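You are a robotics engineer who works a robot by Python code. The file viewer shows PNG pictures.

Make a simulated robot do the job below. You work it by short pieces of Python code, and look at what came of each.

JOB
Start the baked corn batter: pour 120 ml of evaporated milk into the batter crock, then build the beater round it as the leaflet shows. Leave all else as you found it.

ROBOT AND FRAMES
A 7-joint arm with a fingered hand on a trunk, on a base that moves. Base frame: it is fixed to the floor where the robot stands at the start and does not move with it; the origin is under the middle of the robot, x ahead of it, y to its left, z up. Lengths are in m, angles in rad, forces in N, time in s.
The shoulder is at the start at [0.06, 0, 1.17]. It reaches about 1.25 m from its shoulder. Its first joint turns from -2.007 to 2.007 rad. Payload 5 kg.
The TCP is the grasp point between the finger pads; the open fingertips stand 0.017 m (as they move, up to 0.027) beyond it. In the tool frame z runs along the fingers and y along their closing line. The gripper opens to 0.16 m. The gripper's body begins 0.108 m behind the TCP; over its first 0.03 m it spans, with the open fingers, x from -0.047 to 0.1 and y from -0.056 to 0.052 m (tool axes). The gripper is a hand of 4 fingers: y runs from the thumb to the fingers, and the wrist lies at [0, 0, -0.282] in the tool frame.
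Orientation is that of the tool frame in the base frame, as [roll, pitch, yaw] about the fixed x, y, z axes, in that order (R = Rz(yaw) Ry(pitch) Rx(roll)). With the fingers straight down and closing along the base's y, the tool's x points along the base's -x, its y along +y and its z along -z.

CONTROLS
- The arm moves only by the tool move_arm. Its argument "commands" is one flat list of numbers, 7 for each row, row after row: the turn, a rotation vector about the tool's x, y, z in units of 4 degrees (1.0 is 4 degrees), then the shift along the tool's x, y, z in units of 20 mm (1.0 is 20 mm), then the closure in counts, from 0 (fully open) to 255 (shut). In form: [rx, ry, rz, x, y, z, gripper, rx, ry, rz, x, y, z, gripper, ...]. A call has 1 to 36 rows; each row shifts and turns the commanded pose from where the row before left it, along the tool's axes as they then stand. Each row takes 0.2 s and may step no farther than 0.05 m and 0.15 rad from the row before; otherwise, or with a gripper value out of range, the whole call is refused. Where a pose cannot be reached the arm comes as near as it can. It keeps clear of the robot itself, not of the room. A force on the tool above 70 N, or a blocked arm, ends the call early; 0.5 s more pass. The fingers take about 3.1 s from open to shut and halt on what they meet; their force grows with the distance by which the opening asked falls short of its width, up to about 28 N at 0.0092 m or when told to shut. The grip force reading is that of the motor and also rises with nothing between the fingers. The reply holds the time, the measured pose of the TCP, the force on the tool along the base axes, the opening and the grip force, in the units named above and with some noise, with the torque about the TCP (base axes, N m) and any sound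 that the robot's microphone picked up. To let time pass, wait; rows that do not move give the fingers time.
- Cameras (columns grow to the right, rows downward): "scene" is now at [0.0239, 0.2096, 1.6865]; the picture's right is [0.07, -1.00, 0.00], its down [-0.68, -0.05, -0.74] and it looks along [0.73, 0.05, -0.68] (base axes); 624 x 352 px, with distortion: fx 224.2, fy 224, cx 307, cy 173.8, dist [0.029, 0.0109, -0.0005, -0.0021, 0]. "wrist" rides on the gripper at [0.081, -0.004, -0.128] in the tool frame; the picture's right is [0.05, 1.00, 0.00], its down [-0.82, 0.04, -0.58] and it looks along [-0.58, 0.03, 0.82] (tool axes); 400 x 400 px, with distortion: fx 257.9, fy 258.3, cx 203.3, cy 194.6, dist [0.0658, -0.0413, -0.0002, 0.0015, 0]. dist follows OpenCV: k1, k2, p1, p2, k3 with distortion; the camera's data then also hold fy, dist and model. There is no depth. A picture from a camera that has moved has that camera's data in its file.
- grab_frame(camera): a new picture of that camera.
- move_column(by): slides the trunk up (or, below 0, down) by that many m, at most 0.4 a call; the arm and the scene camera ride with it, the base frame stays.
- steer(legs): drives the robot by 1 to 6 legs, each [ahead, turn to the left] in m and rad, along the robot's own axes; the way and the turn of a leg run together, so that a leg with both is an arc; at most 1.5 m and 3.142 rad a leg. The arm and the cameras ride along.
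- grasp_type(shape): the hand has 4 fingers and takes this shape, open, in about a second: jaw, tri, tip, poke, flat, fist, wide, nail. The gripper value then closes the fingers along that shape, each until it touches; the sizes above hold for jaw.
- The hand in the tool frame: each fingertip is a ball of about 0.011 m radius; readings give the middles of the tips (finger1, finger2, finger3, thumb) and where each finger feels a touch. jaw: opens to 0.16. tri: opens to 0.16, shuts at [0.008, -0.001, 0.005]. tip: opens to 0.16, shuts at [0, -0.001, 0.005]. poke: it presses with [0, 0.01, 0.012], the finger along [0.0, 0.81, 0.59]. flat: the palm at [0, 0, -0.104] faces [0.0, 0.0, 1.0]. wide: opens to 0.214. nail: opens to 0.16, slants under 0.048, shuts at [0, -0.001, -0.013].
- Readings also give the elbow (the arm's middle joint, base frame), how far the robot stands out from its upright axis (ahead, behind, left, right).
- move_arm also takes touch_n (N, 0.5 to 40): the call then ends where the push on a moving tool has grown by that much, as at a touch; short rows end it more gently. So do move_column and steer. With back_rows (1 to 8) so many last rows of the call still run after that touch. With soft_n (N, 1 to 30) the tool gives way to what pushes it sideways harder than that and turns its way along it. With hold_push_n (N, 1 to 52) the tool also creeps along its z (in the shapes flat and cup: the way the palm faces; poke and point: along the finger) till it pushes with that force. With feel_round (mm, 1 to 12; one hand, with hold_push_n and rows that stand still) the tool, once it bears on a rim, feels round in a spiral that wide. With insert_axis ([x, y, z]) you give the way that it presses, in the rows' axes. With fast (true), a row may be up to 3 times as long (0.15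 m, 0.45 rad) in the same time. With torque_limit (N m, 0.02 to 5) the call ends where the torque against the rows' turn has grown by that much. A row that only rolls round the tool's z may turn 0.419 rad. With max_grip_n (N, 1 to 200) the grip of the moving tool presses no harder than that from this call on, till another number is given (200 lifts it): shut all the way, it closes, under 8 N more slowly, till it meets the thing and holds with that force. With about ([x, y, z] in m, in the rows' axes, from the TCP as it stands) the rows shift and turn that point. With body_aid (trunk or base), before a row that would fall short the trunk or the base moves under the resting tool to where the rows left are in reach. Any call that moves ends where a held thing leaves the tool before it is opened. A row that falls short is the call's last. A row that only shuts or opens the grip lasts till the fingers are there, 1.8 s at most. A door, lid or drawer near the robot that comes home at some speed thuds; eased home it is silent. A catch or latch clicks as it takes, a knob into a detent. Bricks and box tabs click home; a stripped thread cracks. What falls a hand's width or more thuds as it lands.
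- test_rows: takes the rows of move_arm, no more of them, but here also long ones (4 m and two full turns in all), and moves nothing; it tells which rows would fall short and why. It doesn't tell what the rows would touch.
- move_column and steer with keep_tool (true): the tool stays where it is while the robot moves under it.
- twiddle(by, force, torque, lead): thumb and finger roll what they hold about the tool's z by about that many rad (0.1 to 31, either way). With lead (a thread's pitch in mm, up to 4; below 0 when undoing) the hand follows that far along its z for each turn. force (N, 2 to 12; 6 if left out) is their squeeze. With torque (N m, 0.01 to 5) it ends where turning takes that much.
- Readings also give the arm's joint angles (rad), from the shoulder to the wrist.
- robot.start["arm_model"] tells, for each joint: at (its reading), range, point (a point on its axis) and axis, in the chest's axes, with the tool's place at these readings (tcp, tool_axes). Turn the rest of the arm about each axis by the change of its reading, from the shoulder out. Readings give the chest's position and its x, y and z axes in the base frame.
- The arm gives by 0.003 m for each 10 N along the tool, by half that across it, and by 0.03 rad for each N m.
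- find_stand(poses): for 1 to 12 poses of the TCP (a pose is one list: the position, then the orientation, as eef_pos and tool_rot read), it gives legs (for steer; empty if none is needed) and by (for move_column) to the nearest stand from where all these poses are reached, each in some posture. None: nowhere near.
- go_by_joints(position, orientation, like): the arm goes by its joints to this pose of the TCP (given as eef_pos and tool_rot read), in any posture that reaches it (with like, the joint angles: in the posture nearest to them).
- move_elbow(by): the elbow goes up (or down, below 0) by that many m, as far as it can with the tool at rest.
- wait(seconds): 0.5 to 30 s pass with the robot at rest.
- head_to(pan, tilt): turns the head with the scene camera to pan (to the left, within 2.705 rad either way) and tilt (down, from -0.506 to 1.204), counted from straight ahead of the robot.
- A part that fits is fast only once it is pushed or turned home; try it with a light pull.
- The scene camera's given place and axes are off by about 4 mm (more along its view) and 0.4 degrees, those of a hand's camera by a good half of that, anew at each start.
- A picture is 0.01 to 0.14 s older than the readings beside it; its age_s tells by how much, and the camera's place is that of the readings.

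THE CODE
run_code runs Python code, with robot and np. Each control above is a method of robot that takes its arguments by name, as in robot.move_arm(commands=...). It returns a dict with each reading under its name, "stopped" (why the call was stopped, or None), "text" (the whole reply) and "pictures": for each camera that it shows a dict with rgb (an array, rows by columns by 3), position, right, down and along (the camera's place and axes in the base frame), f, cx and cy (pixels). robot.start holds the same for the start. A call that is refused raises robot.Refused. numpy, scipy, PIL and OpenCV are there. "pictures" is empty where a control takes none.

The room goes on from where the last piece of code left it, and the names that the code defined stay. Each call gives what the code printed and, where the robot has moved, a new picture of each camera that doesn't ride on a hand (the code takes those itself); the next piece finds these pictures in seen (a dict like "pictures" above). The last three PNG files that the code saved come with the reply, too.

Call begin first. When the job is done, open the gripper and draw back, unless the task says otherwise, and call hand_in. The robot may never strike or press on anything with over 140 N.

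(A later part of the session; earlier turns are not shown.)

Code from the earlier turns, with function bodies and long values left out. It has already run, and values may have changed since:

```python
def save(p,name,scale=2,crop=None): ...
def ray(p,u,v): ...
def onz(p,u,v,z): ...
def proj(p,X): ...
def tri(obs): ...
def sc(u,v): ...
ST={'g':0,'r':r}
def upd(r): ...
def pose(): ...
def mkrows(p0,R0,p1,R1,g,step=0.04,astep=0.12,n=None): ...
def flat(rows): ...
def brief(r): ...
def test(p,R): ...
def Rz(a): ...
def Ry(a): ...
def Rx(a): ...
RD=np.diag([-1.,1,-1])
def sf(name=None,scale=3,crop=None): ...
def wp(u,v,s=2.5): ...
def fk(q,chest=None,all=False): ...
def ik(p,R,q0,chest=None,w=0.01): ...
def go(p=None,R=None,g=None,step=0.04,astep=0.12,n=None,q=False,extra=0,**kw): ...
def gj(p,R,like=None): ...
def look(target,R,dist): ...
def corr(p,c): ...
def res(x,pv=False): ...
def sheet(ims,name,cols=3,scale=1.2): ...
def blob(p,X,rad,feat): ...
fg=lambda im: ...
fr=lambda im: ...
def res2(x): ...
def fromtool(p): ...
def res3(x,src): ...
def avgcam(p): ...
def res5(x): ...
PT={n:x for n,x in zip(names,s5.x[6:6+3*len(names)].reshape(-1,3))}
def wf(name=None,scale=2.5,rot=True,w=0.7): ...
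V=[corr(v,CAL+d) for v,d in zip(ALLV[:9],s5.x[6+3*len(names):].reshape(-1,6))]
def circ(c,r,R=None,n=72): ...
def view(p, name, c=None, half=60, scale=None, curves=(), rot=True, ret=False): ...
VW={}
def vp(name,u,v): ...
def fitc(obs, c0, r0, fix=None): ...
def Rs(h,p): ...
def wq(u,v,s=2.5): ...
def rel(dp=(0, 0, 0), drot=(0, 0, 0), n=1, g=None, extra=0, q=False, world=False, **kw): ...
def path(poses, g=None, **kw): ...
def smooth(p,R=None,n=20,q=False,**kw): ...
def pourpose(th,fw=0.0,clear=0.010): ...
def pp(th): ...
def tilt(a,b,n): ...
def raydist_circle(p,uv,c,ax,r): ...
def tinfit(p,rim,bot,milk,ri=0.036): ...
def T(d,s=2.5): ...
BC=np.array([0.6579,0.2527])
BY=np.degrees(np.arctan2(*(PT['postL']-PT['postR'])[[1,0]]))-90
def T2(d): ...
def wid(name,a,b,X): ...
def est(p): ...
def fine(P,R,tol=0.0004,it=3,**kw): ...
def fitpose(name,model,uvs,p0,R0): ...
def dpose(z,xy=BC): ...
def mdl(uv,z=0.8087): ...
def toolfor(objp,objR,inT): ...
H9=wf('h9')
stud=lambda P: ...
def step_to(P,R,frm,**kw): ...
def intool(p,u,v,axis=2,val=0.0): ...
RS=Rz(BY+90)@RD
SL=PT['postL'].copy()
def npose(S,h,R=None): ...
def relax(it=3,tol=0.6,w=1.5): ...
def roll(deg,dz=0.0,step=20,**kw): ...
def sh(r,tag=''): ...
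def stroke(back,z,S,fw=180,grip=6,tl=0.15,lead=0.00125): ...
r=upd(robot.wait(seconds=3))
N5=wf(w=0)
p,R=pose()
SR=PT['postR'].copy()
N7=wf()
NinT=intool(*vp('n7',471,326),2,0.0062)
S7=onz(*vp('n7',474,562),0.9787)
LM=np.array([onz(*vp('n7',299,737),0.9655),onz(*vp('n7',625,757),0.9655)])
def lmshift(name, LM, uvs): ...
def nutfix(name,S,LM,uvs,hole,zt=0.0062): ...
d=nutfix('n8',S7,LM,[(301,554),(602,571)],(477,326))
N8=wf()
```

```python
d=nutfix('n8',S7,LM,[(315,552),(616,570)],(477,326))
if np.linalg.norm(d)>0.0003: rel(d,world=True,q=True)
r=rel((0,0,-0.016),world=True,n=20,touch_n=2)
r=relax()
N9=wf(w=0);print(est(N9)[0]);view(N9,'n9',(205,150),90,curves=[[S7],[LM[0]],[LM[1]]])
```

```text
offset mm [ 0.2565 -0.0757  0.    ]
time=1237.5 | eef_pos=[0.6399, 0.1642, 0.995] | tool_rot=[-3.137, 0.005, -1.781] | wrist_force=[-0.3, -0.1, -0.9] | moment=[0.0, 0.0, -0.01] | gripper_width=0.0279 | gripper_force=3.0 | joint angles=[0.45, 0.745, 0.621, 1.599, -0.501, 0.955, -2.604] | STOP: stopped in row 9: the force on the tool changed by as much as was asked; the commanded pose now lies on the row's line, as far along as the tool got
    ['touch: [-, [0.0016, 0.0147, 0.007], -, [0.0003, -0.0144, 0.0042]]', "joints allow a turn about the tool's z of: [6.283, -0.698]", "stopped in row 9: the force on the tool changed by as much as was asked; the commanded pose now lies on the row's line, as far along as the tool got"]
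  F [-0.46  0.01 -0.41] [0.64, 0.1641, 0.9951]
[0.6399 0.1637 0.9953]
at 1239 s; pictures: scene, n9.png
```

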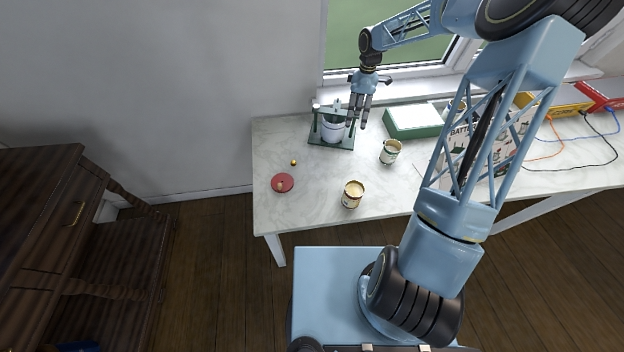

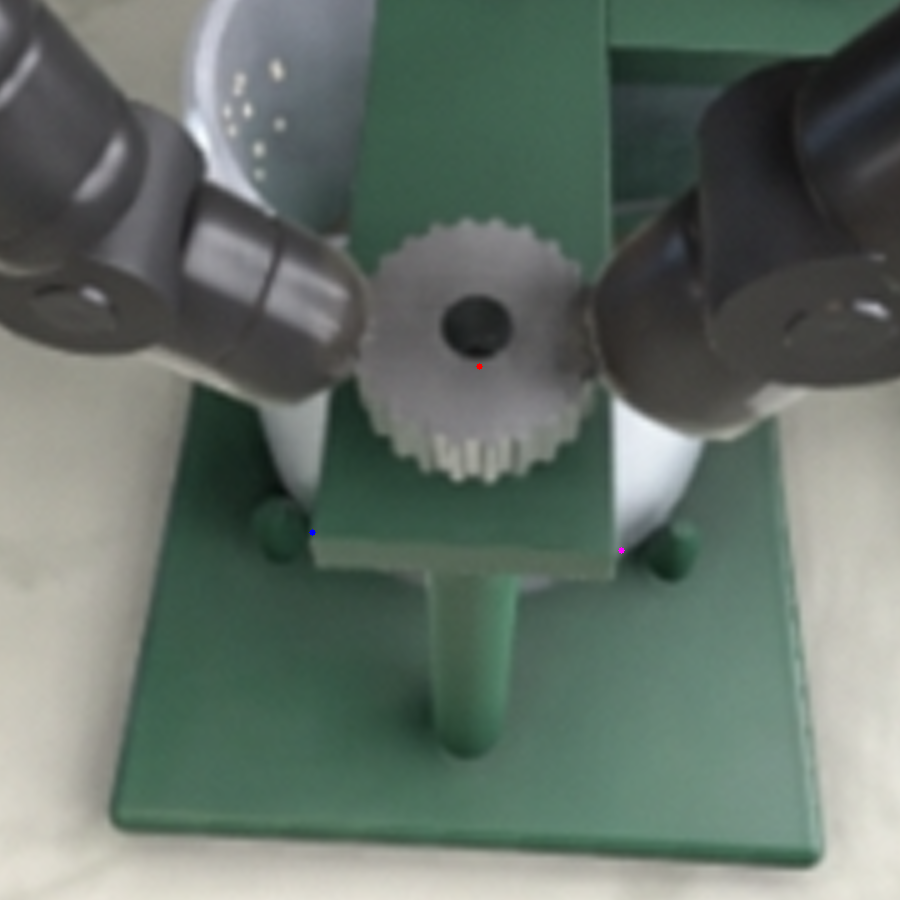

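```python
sh(rel((-0.0012,0,0),n=2,extra=2,g=255,max_grip_n=5,q=True))
ims=[view(wf(w=0),'t',(205,165),50,ret=True)]
r=rel((0,0,-0.009),world=True,n=15,touch_n=2.5)
r=relax()
ims.append(view(wf(w=0),'t',(205,165),50,ret=True));sheet(ims,'st',2,0.8)
```

```text
[0.6391, 0.1646, 0.9975] 78.0 [0.16, -0.11, -0.66] [0.03, -0.01, -0.01] 0.0279 []
time=1243.5 | eef_pos=[0.6392, 0.1664, 0.9886] | tool_rot=[-3.137, 0.005, -1.781] | wrist_force=[1.5, 1.6, -1.7] | moment=[0.0, -0.03, -0.01] | gripper_width=0.028 | gripper_force=2.9 | joint angles=[0.447, 0.754, 0.618, 1.602, -0.506, 0.942, -2.599] | STOP: stopped in row 15: the force on the tool changed by as much as was asked; the commanded pose now lies on the row's line, as far along as the tool got
    ['touch: [-, [0.0008, 0.0145, 0.0066], -, [-0.0002, -0.0145, 0.005]]', "joints allow a turn about the tool's z of: [6.283, -0.698]", "stopped in row 15: the force on the tool changed by as much as was asked; the commanded pose now lies on the row's line, as far along as the tool got"]
  F [ 1.16  1.61 -0.84] [0.6391, 0.1664, 0.9889]
  F [0.6  0.73 0.27] [0.6394, 0.1665, 0.9887]
  F [0.62 0.66 0.2 ] [0.6394, 0.1665, 0.9887]
at 1249 s; pictures: scene, st.png
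```

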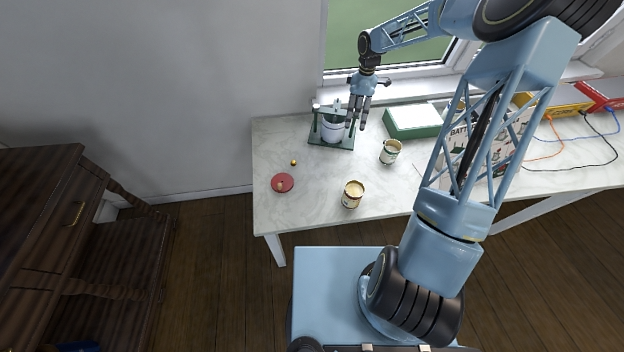

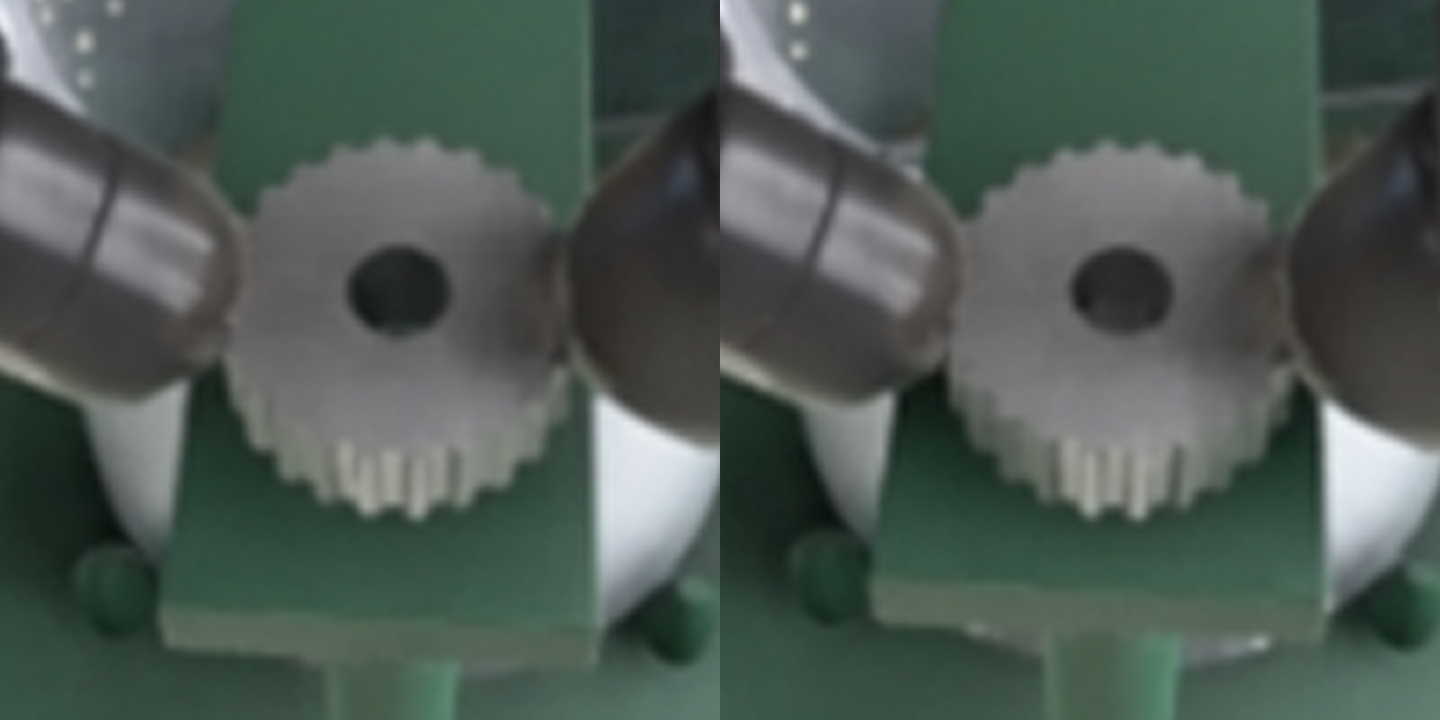

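```python
rel((0,0,0.0008),g=255,extra=1,q=True,max_grip_n=6)
r=roll(40,0.00015,step=10,torque_limit=0.15);sh(r)
rel(g=196,q=True);rel((0,0,-0.04),n=4,q=True)
r=roll(140,step=20);brief(r)
RS2=Rz(BY-90)@RD
SRm=np.array([0.6395,0.1655,0.9787])
N11=fine(np.r_[SRm[:2],0.9885]-RS2@np.array([0,-0.0008,0]),RS2,it=2,touch_n=3)
view(N11,'n11',(205,150),90,curves=[[np.r_[SRm[:2],0.9832]]])
rows=[[0,0,5,0,0,0,196]]*9
print(robot.test_rows(commands=flat(rows))['text'])
```

```text
[0.6401, 0.1659, 0.9864] 38.0 [2.6, -0.4, 1.4] [-0.01, -0.04, 0.04] 0.0253 []
time=1255.4 | eef_pos=[0.6416, 0.1653, 1.0276] | tool_rot=[3.14, -0.004, 1.362] | wrist_force=[-0.4, -1.6, -0.3] | moment=[0.04, 0.01, -0.01] | gripper_width=0.0366 | gripper_force=0.0 | joint angles=[-0.038, 0.63, -0.098, 1.574, 0.075, 0.939, 0.113] | STOP: None
    ["joints allow a turn about the tool's z of: [3.491, -3.84]"]
fine err [-0.0633  0.4247  0.8297] [0.2836 0.0686 0.1068]
every row is in reach
fingertips at the last pose, as now bent (base frame): [[0.512, 0.162, 1.005], [0.612, 0.171, 0.983], [0.524, 0.221, 1.004], [0.67, 0.159, 0.985]]
at 1260 s; pictures: scene, n11.png
```

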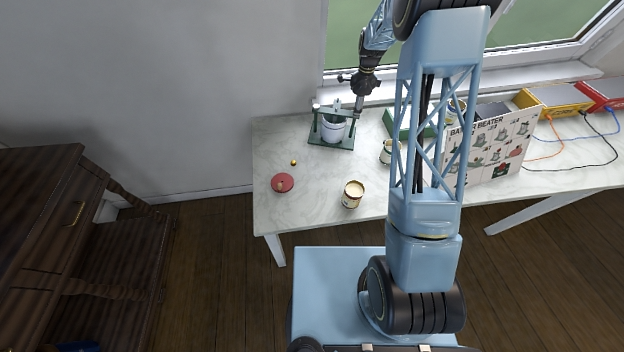

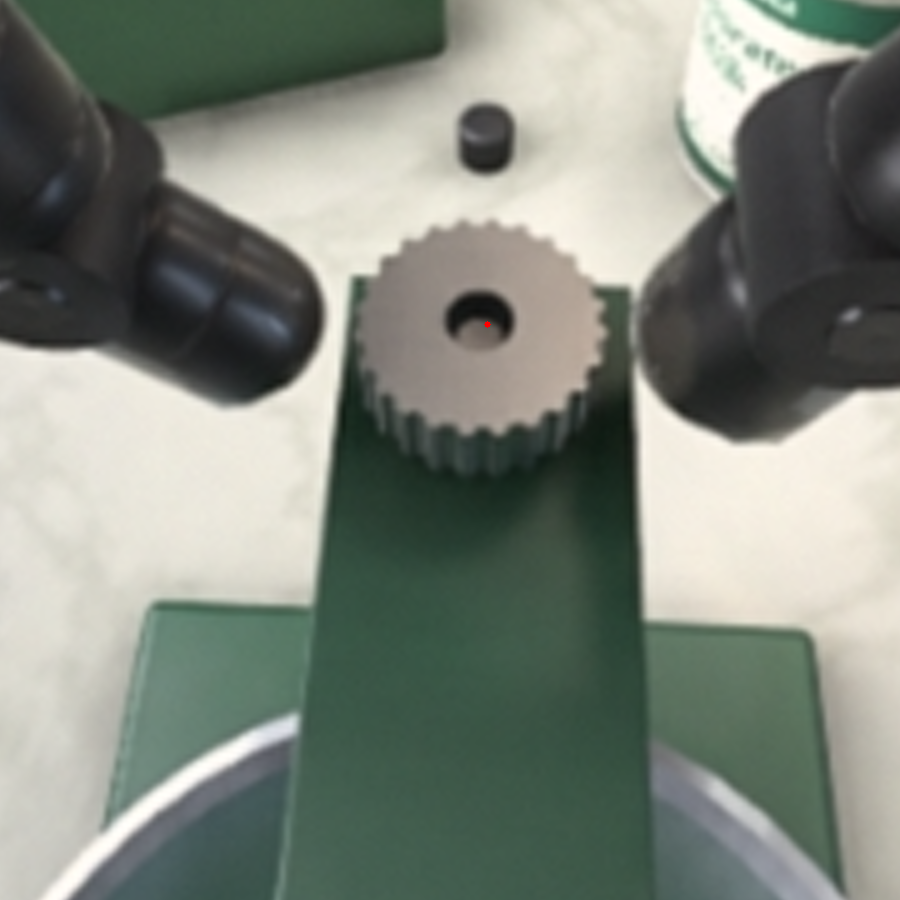

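```python
SRm=np.array([0.6400,0.1650,0.9787])
ims=[]
for k in range(6):
    r,a=stroke(0.01 if k==0 else 180,max(0.9885-0.0006*k,0.9855),SRm)
    f=wf(w=0.5);ims.append(view(f,'t',(205,165),45,ret=True))
    if r['stopped'] or 'out of reach' in r['text']:print(a);break
sheet(ims,'st',3,0.55)
```

```text
roll [0.6397, 0.1651, 0.9894] 78.0 [3.0, -2.0, 0.2] [0.03, -0.06, 0.02] 0.0251 []
roll [0.6393, 0.1664, 0.988] 77.6 [0.4, -1.3, 0.4] [0.01, -0.05, 0.05] 0.0258 []
roll [0.6387, 0.1646, 0.9868] 77.7 [3.1, 0.0, 0.0] [0.0, -0.04, 0.02] 0.0238 []
roll [0.6405, 0.166, 0.9858] 77.7 [0.0, -0.3, 0.0] [0.03, 0.01, 0.04] 0.026 []
roll [0.6396, 0.1639, 0.9856] 77.6 [0.0, 0.4, -0.5] [0.0, 0.0, 0.05] 0.0254 []
roll [0.6404, 0.1648, 0.983] 77.8 [-0.8, 2.5, 0.0] [0.01, -0.02, 0.06] 0.0259 []
at 1320 s; pictures: scene, st.png
```

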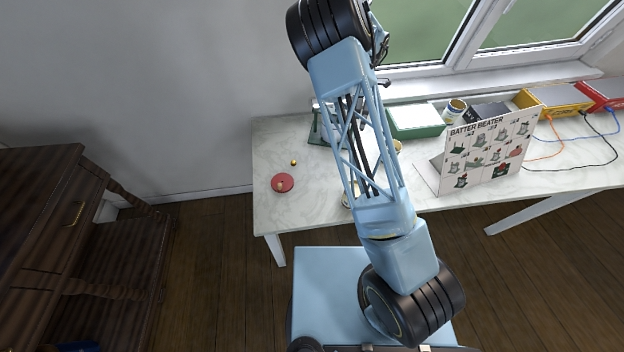

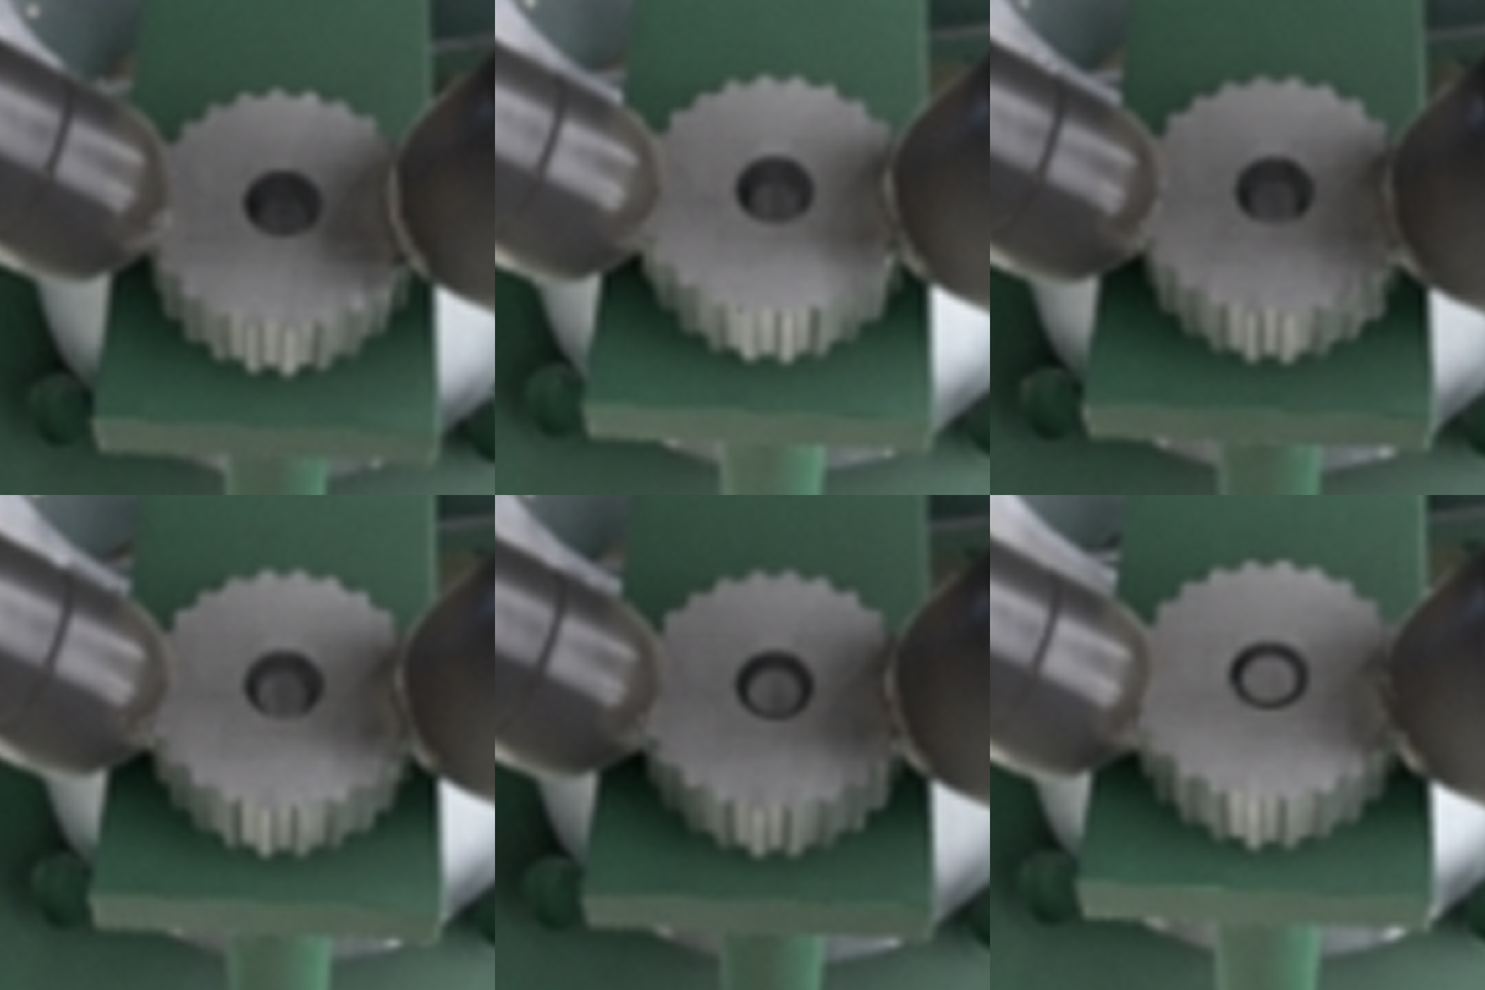

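```python
def stroke2(back,z,S,fw=180,grip=8,seg=30):
    rel(g=196,q=True)
    r=roll(-back,step=22)
    f=wf(w=0.5);p,R=est(f);d=np.r_[S[:2],z]-R@np.array([0,-0.0008,0])-p
    rel(d*[0.6,0.6,1],world=True,q=True,n=2)
    rel(g=255,extra=2,max_grip_n=grip,q=True)
    out=[];im=[]
    for k in range(int(round(fw/seg))):
        r=roll(seg,0,step=7.5,torque_limit=0.25)
        m=[r['moment'][2]]+[upd(robot.wait(seconds=0.5))['moment'][2] for i in range(2)]
        out.append((round(float(np.mean(m)),3),r['wrist_force'][2],r['gripper_width']))
        im.append(view(wf(w=0),'t',(205,165),35,ret=True))
        if r['stopped']:print(r['stopped']);break
    print(out);return im
ims=stroke2(180,0.9852,SRm)+stroke2(180,0.9850,SRm)
sheet(ims,'st',6,0.33)
```

```text
[(0.017, 0.7, 0.0263), (0.023, -0.1, 0.0258), (0.027, -0.3, 0.0258), (0.04, 0.0, 0.0257), (0.01, -0.3, 0.0255), (0.027, 0.6, 0.0255)]
[(0.007, -0.5, 0.0237), (0.03, -0.1, 0.0237), (0.05, 0.6, 0.0237), (0.017, 1.1, 0.0237), (0.033, -0.6, 0.0237), (0.063, 0.0, 0.0238)]
at 1360 s; pictures: scene, st.png
```

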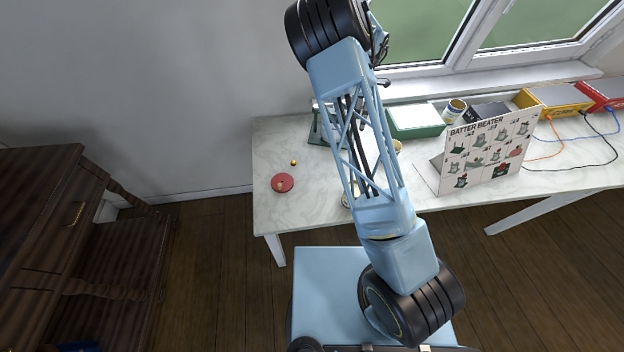

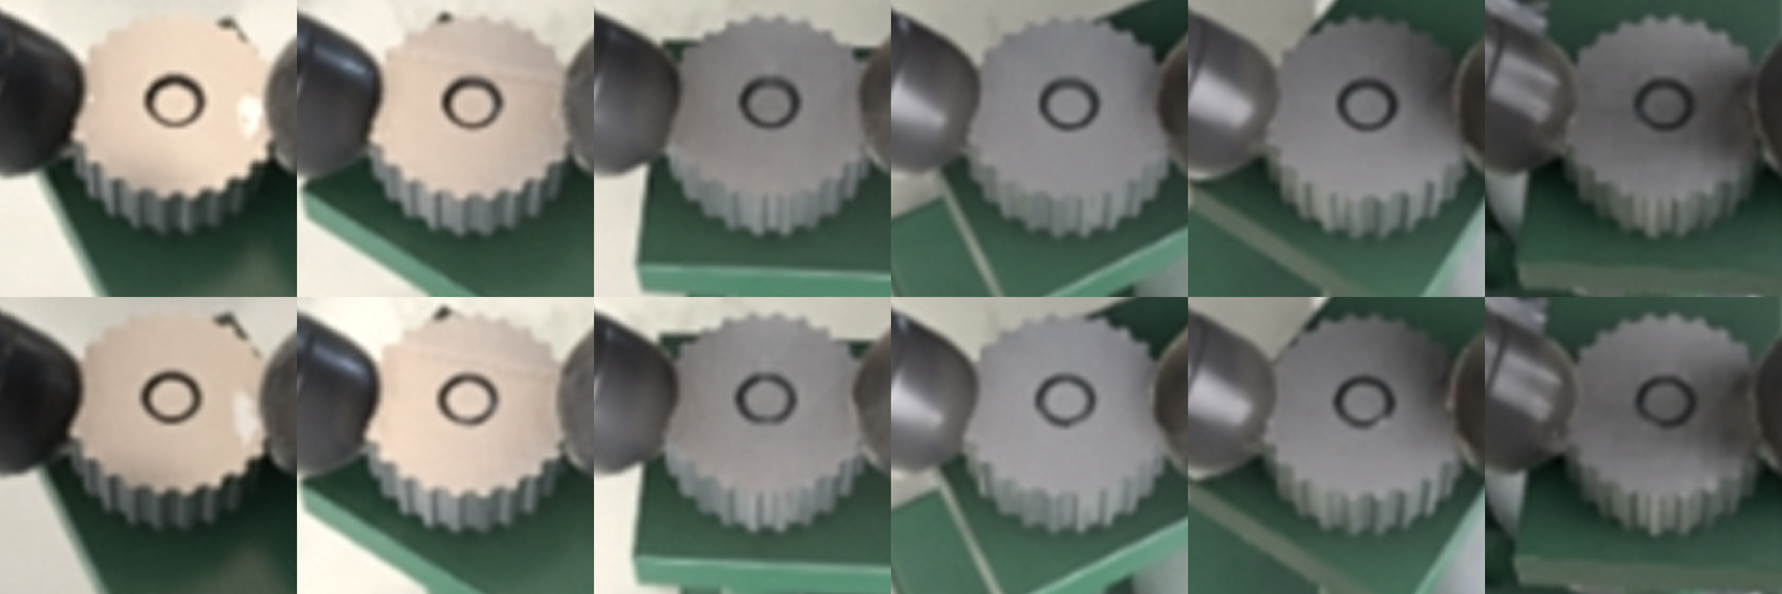

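```python
ims=stroke2(180,0.9848,SRm,seg=22.5)
sheet(ims,'st',4,0.45)
```

```text
[(0.077, 0.2, 0.0236), (0.11, 0.6, 0.0234), (0.113, 3.1, 0.0228), (0.017, 4.7, 0.0229), (0.093, 4.4, 0.0232), (0.103, 5.0, 0.023), (0.067, 6.0, 0.0228), (0.04, 7.5, 0.0228)]
at 1382 s; pictures: scene, st.png
```

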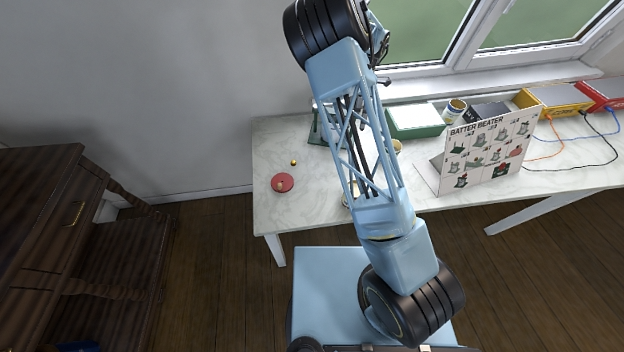

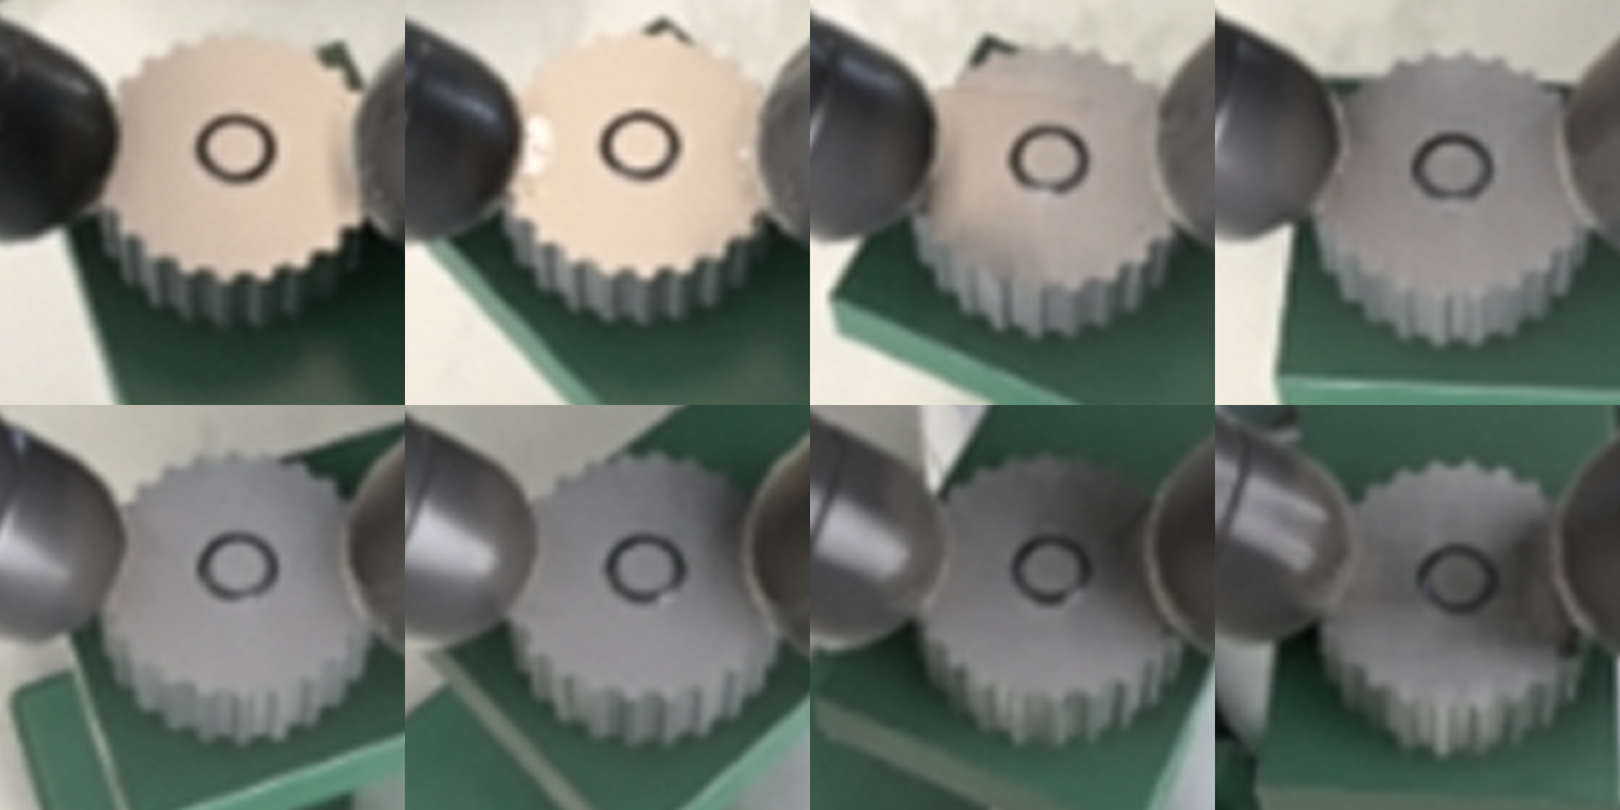

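```python
def snug(S,z=0.9835,grip=20,n=10,tmax=0.3):
    f=wf(w=0.5);p,R=est(f);d=np.r_[S[:2],z]-R@np.array([0,-0.0008,0])-p
    rel(d*[0.6,0.6,1],world=True,q=True,n=4,touch_n=3)
    sh(rel(g=255,extra=3,max_grip_n=grip,q=True),'grip');print(ST['r'].get('touch'))
    im=[view(wf(w=0.5),'t',(205,165),35,ret=True)]
    for k in range(n):
        r=roll(5,0,step=2.5,torque_limit=0.3)
        m=np.mean([upd(robot.wait(seconds=0.5))['moment'][2] for i in range(3)])
        print(k,round(m,3),ST['r']['mean force'],ST['r']['gripper_width'],[l for l in r['text'].split('\n') if 'sound' in l.lower() or 'click' in l or 'crack' in l])
        im.append(view(wf(w=0),'t',(205,165),35,ret=True))
        if r['stopped'] or m>tmax:break
    return im
rel((0,0,-0.001),g=196,q=True)
r=roll(-195,step=22)
ims=snug(SRm)
sheet(ims,'st',4,0.45)
```

```text
grip [0.6405, 0.1652, 0.9841] -87.1 [-0.11, -0.09, 0.08] [0.0, 0.02, 0.08] 0.0256 []
[None, [-0.0007, 0.0143, 0.0059], None, [0.0016, -0.0151, 0.0058]]
0 0.18 [-0.52, 0.16, 0.47] 0.0257 []
1 0.207 [0.0, 3.07, 0.52] 0.0257 []
2 0.213 [-0.6, 2.33, 1.24] 0.0257 []
3 0.233 [-0.26, 4.15, 0.2] 0.0257 []
4 0.27 [0.4, 3.86, 0.82] 0.0257 []
5 0.257 [-0.32, 4.01, 1.0] 0.0257 []
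6 0.15 [3.71, 5.74, 2.59] 0.0251 []
7 0.08 [2.9, 5.15, 3.12] 0.0251 []
8 0.1 [1.25, 2.62, 3.55] 0.0252 []
9 0.193 [-0.41, 1.14, 5.81] 0.0255 []
at 1412 s; pictures: scene, st.png
```

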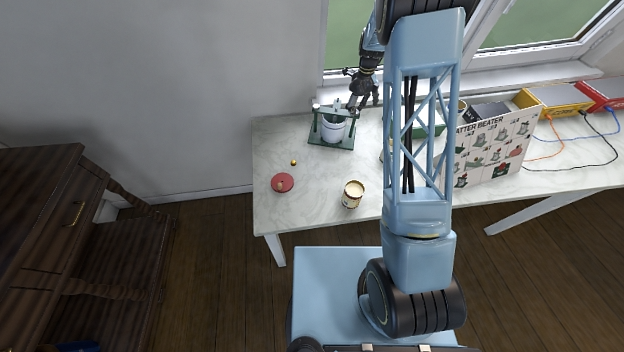

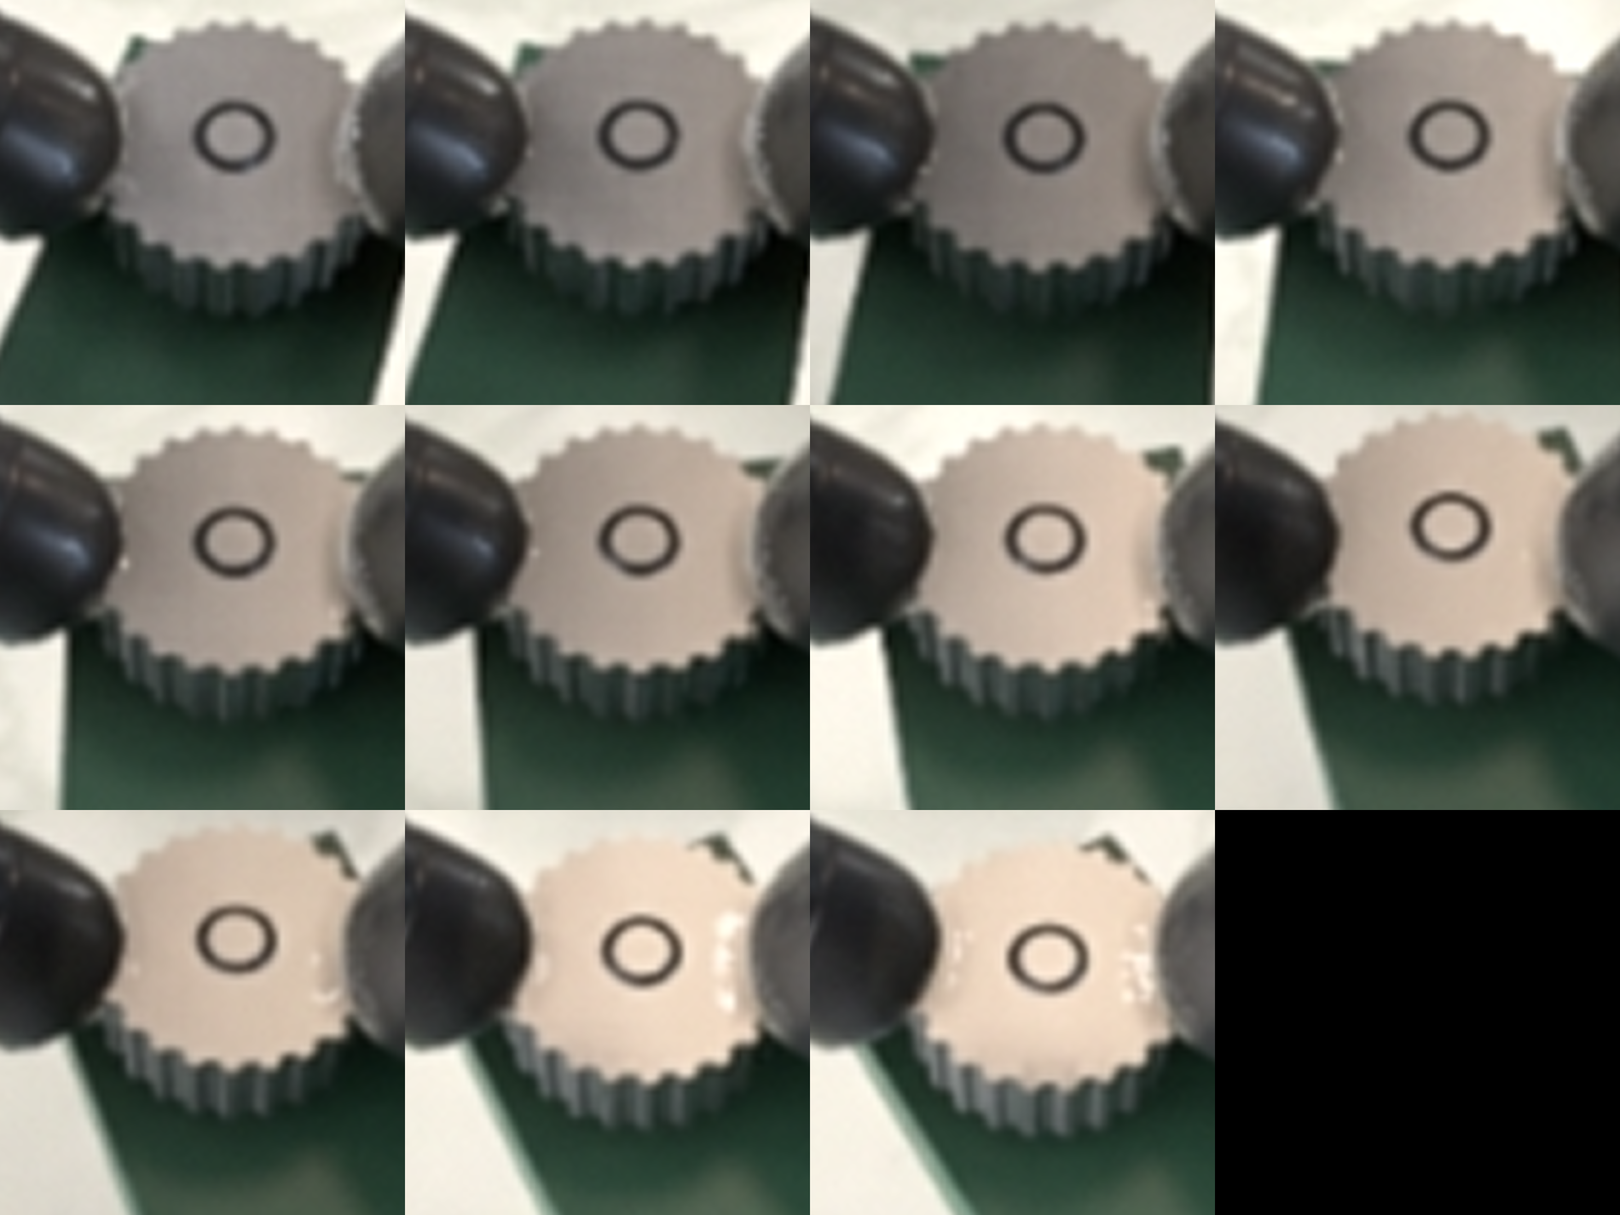

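```python
rel((0,0,-0.002),g=196,q=True)
r=roll(-50,step=15)
ims=snug(SRm,z=0.9828,grip=28,n=7,tmax=0.36)
sheet(ims,'st',4,0.45)
```

```text
grip [0.6407, 0.1669, 0.9826] -87.1 [-0.84, 0.36, 0.06] [-0.07, -0.01, -0.01] 0.0261 []
[None, [-0.0014, 0.0146, 0.0062], None, [-0.0017, -0.0147, 0.0033]]
0 0.05 [-0.63, 0.92, -0.01] 0.0258 []
1 0.107 [-3.41, 1.57, 0.0] 0.0258 []
2 0.19 [-1.93, -0.89, 0.26] 0.0258 []
3 0.27 [-2.5, -1.7, 2.5] 0.0261 []
4 0.307 [-3.66, -1.28, 2.73] 0.0261 []
5 0.3 [-2.67, -1.23, 0.94] 0.0261 []
6 0.333 [-2.94, -0.49, 1.11] 0.0261 []
at 1434 s; pictures: scene, st.png
```

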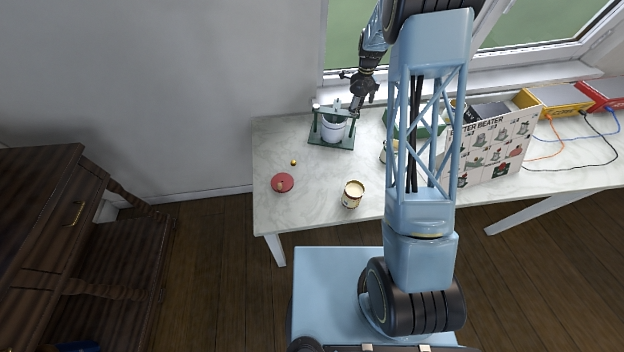

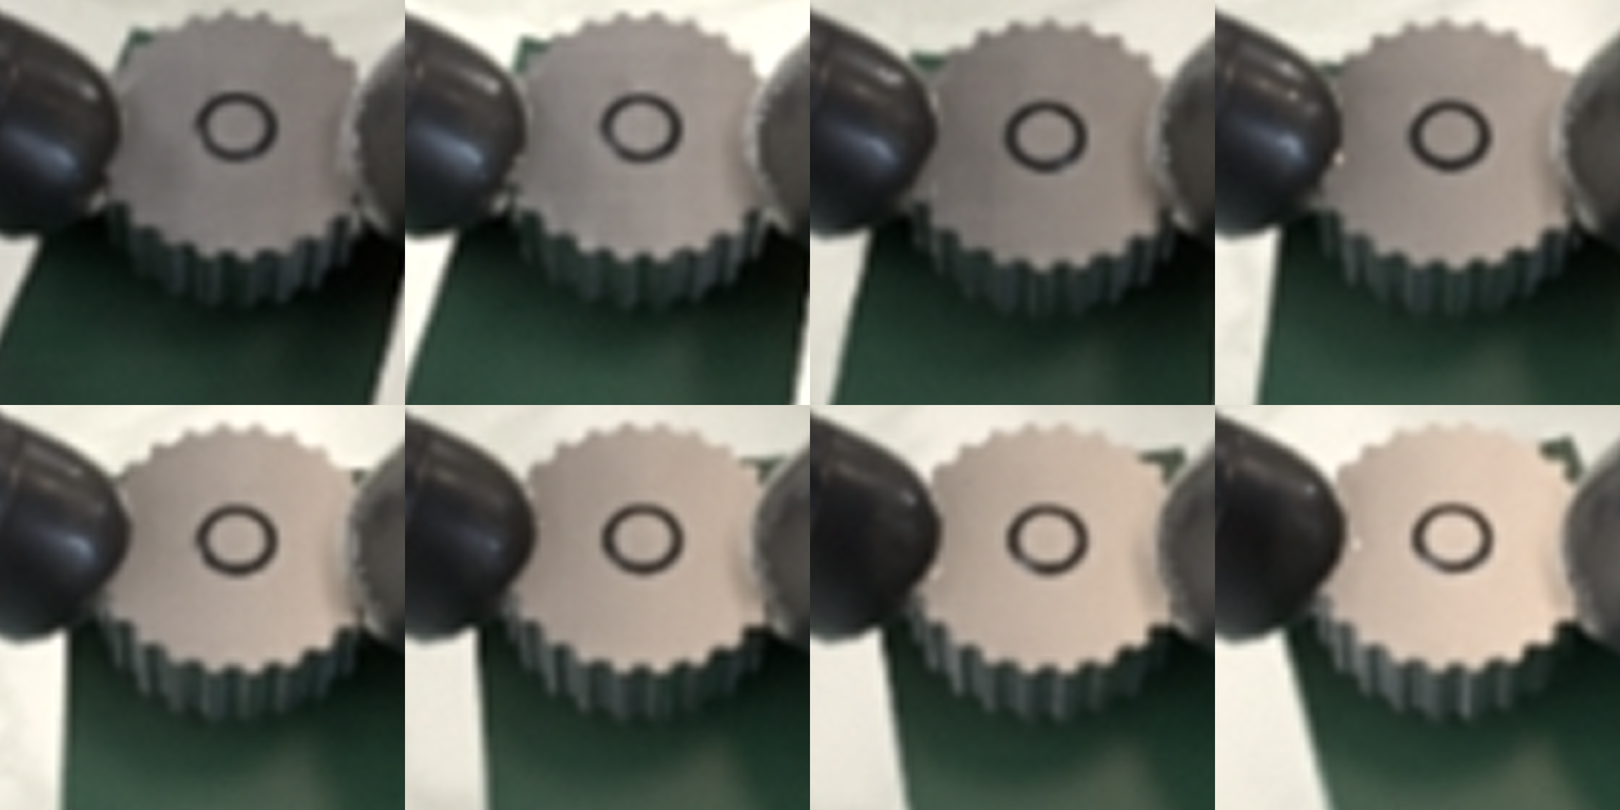

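```python
im=[]
for k in range(4):
    r=roll(4,0,step=2,torque_limit=0.2)
    m=np.mean([upd(robot.wait(seconds=0.5))['moment'][2] for i in range(4)]);sh(r,f'{m:.3f}')
    im.append(view(wf(w=0),'t',(205,165),35,ret=True))
    if m>0.385 or m<0.27: break
sheet(im,'st',4,0.45)
sh(rel(g=215,q=True));sh(rel(g=190,extra=1,q=True))
rel((0,0,-0.045),n=5,q=True)
```

```text
0.377 [0.6397, 0.165, 0.9852] -125.2 [-0.7, -1.9, 2.0] [0.04, 0.05, 0.34] 0.0261 []
0.178 [0.6397, 0.1649, 0.985] -129.5 [-0.6, 0.9, 4.4] [0.06, 0.07, 0.27] 0.0261 []
 [0.6396, 0.165, 0.9849] -129.8 [0.1, 0.45, 2.68] [-0.02, 0.0, -0.01] 0.0266 []
 [0.6413, 0.1647, 0.9829] -129.9 [-0.04, 0.03, 1.15] [0.0, 0.0, 0.02] 0.0417 []
at 1443 s; pictures: scene, st.png
```

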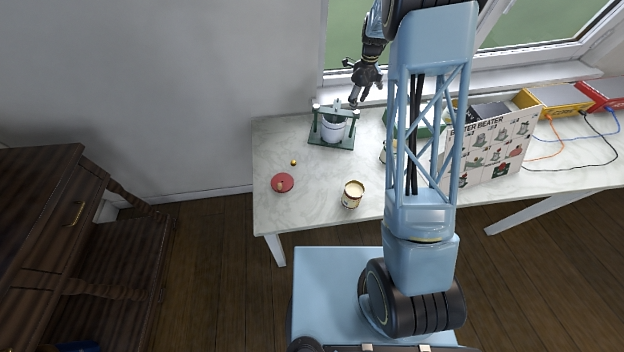

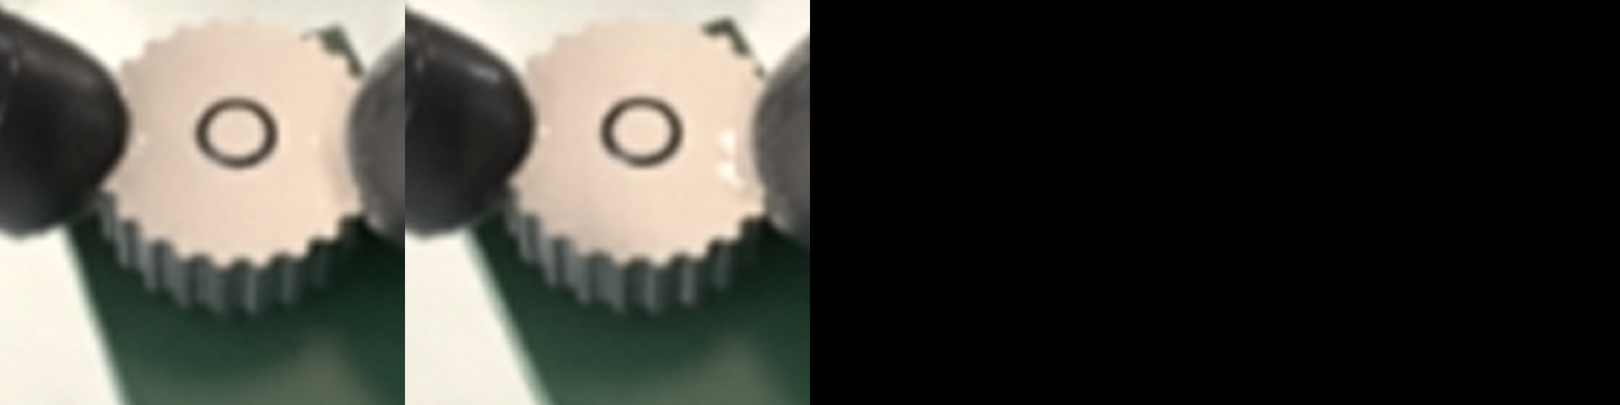

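```python
go(np.r_[SRm[:2],1.04],Rz(-30)@RD,q=True)
RS3=Rz(BY+105)@RD
go(np.r_[SL[:2],1.04],Rz(40)@RD,q=True);go(np.r_[SL[:2],1.02],RS3,q=True)
N11=fine(np.r_[SL[:2],0.992]-RS3@np.array([0,-0.0008,0]),RS3,it=2,touch_n=3)
ims=snug(np.array([0.6762,0.341]),z=0.9828,grip=28,n=8,tmax=0.36)
sheet(ims,'st',5,0.36)
```

```text
fine err [-0.5762  0.1592 -0.1108] [-0.1489  0.1711 -0.073 ]
grip [0.6748, 0.3419, 0.9832] 93.1 [0.83, 0.04, -0.27] [0.02, 0.02, -0.04] 0.0247 []
[None, [-0.0004, 0.0142, 0.0059], None, [0.0, -0.0149, 0.0046]]
0 0.26 [3.25, 0.23, -0.1] 0.0246 []
1 0.32 [3.07, 1.02, 0.29] 0.0246 []
2 0.333 [2.92, 0.21, -0.32] 0.0246 []
3 0.357 [-0.4, -0.24, 0.54] 0.0246 []
4 0.413 [2.62, 0.41, 0.7] 0.0247 []
at 1470 s; pictures: scene, st.png
```

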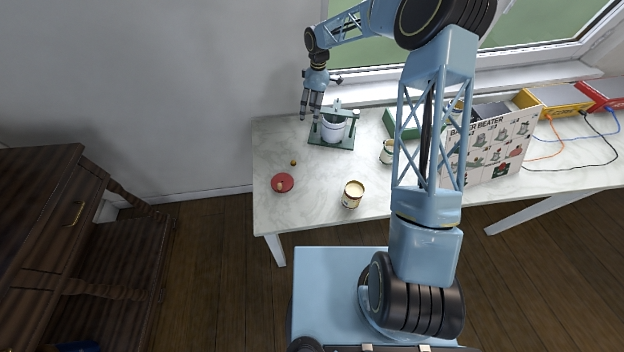

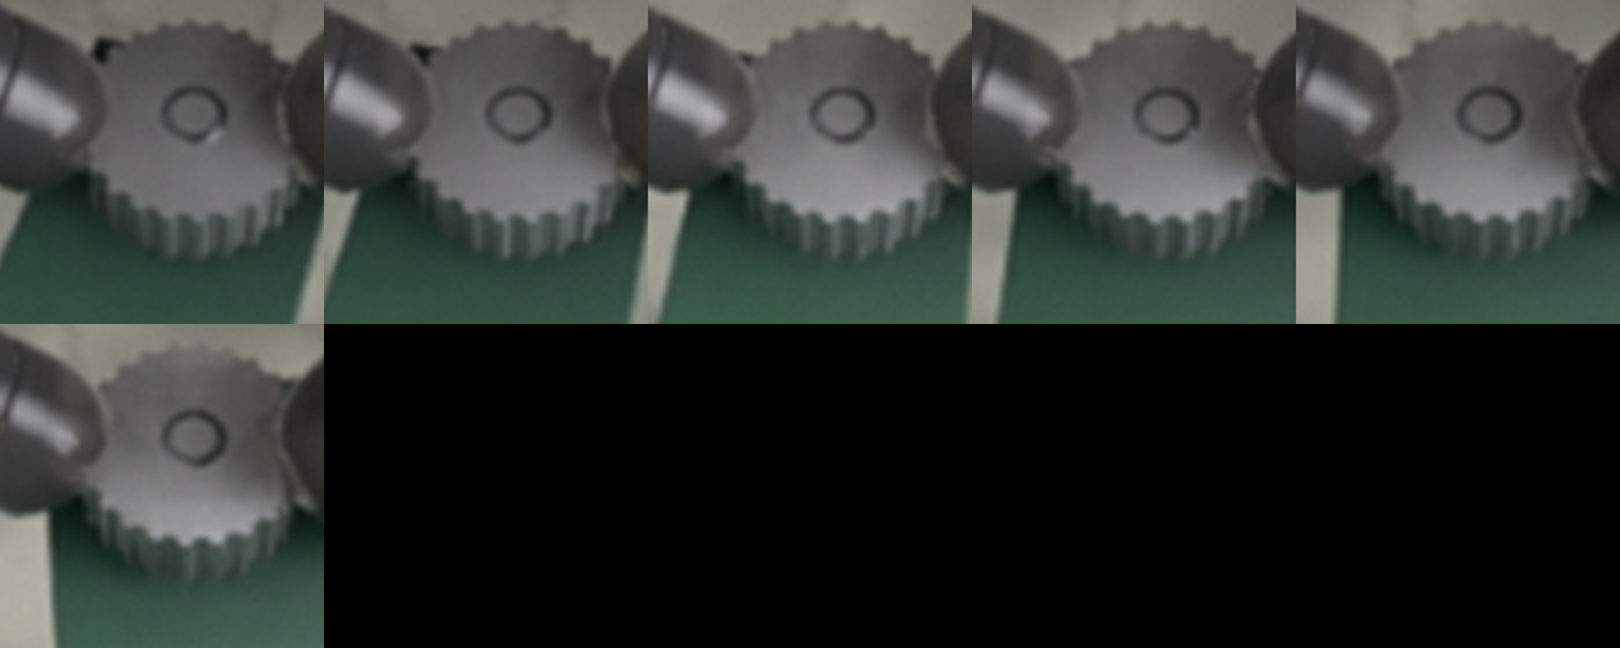

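```python
sh(rel(g=215,q=True));sh(rel(g=185,extra=1,q=True))
rel((0,0,-0.05),n=5,q=True)
go((0.60,0.265,1.04),Rz(BY)@RD,q=True,g=0)
J7=wf();view(J7,'j7',np.r_[BC,0.97],140,curves=[[np.r_[BC,0.9795]],[PT['postR']],[PT['postL']]])
print(tri([(H9,*wp(789,348)),(V[7],*wp(501,764)),(V[2],*wp(345,673)),(V[1],*wp(443,365))]))
RP_=Rz(-10)@RD
go((0.46,0.45,1.0),RP_,q=True,g=180)
go((0.478,0.456,0.88),RP_,q=True,step=0.02)
Q1=wf();view(Q1,'q1',np.array([0.478,0.456,0.815]),50)
```

```text
[0.6746, 0.3422, 0.9841] 67.9 [1.71, 0.0, 1.37] [0.02, 0.02, 0.03] 0.0258 []
 [0.6748, 0.3421, 0.9839] 67.8 [0.32, 0.08, 0.42] [-0.02, -0.02, 0.0] 0.0436 []
(array([0.4818, 0.4476, 0.8177]), [0.0008, 0.0002, 0.0007, 0.0011])
at 1482 s; pictures: scene, j7.png, q1.png
```

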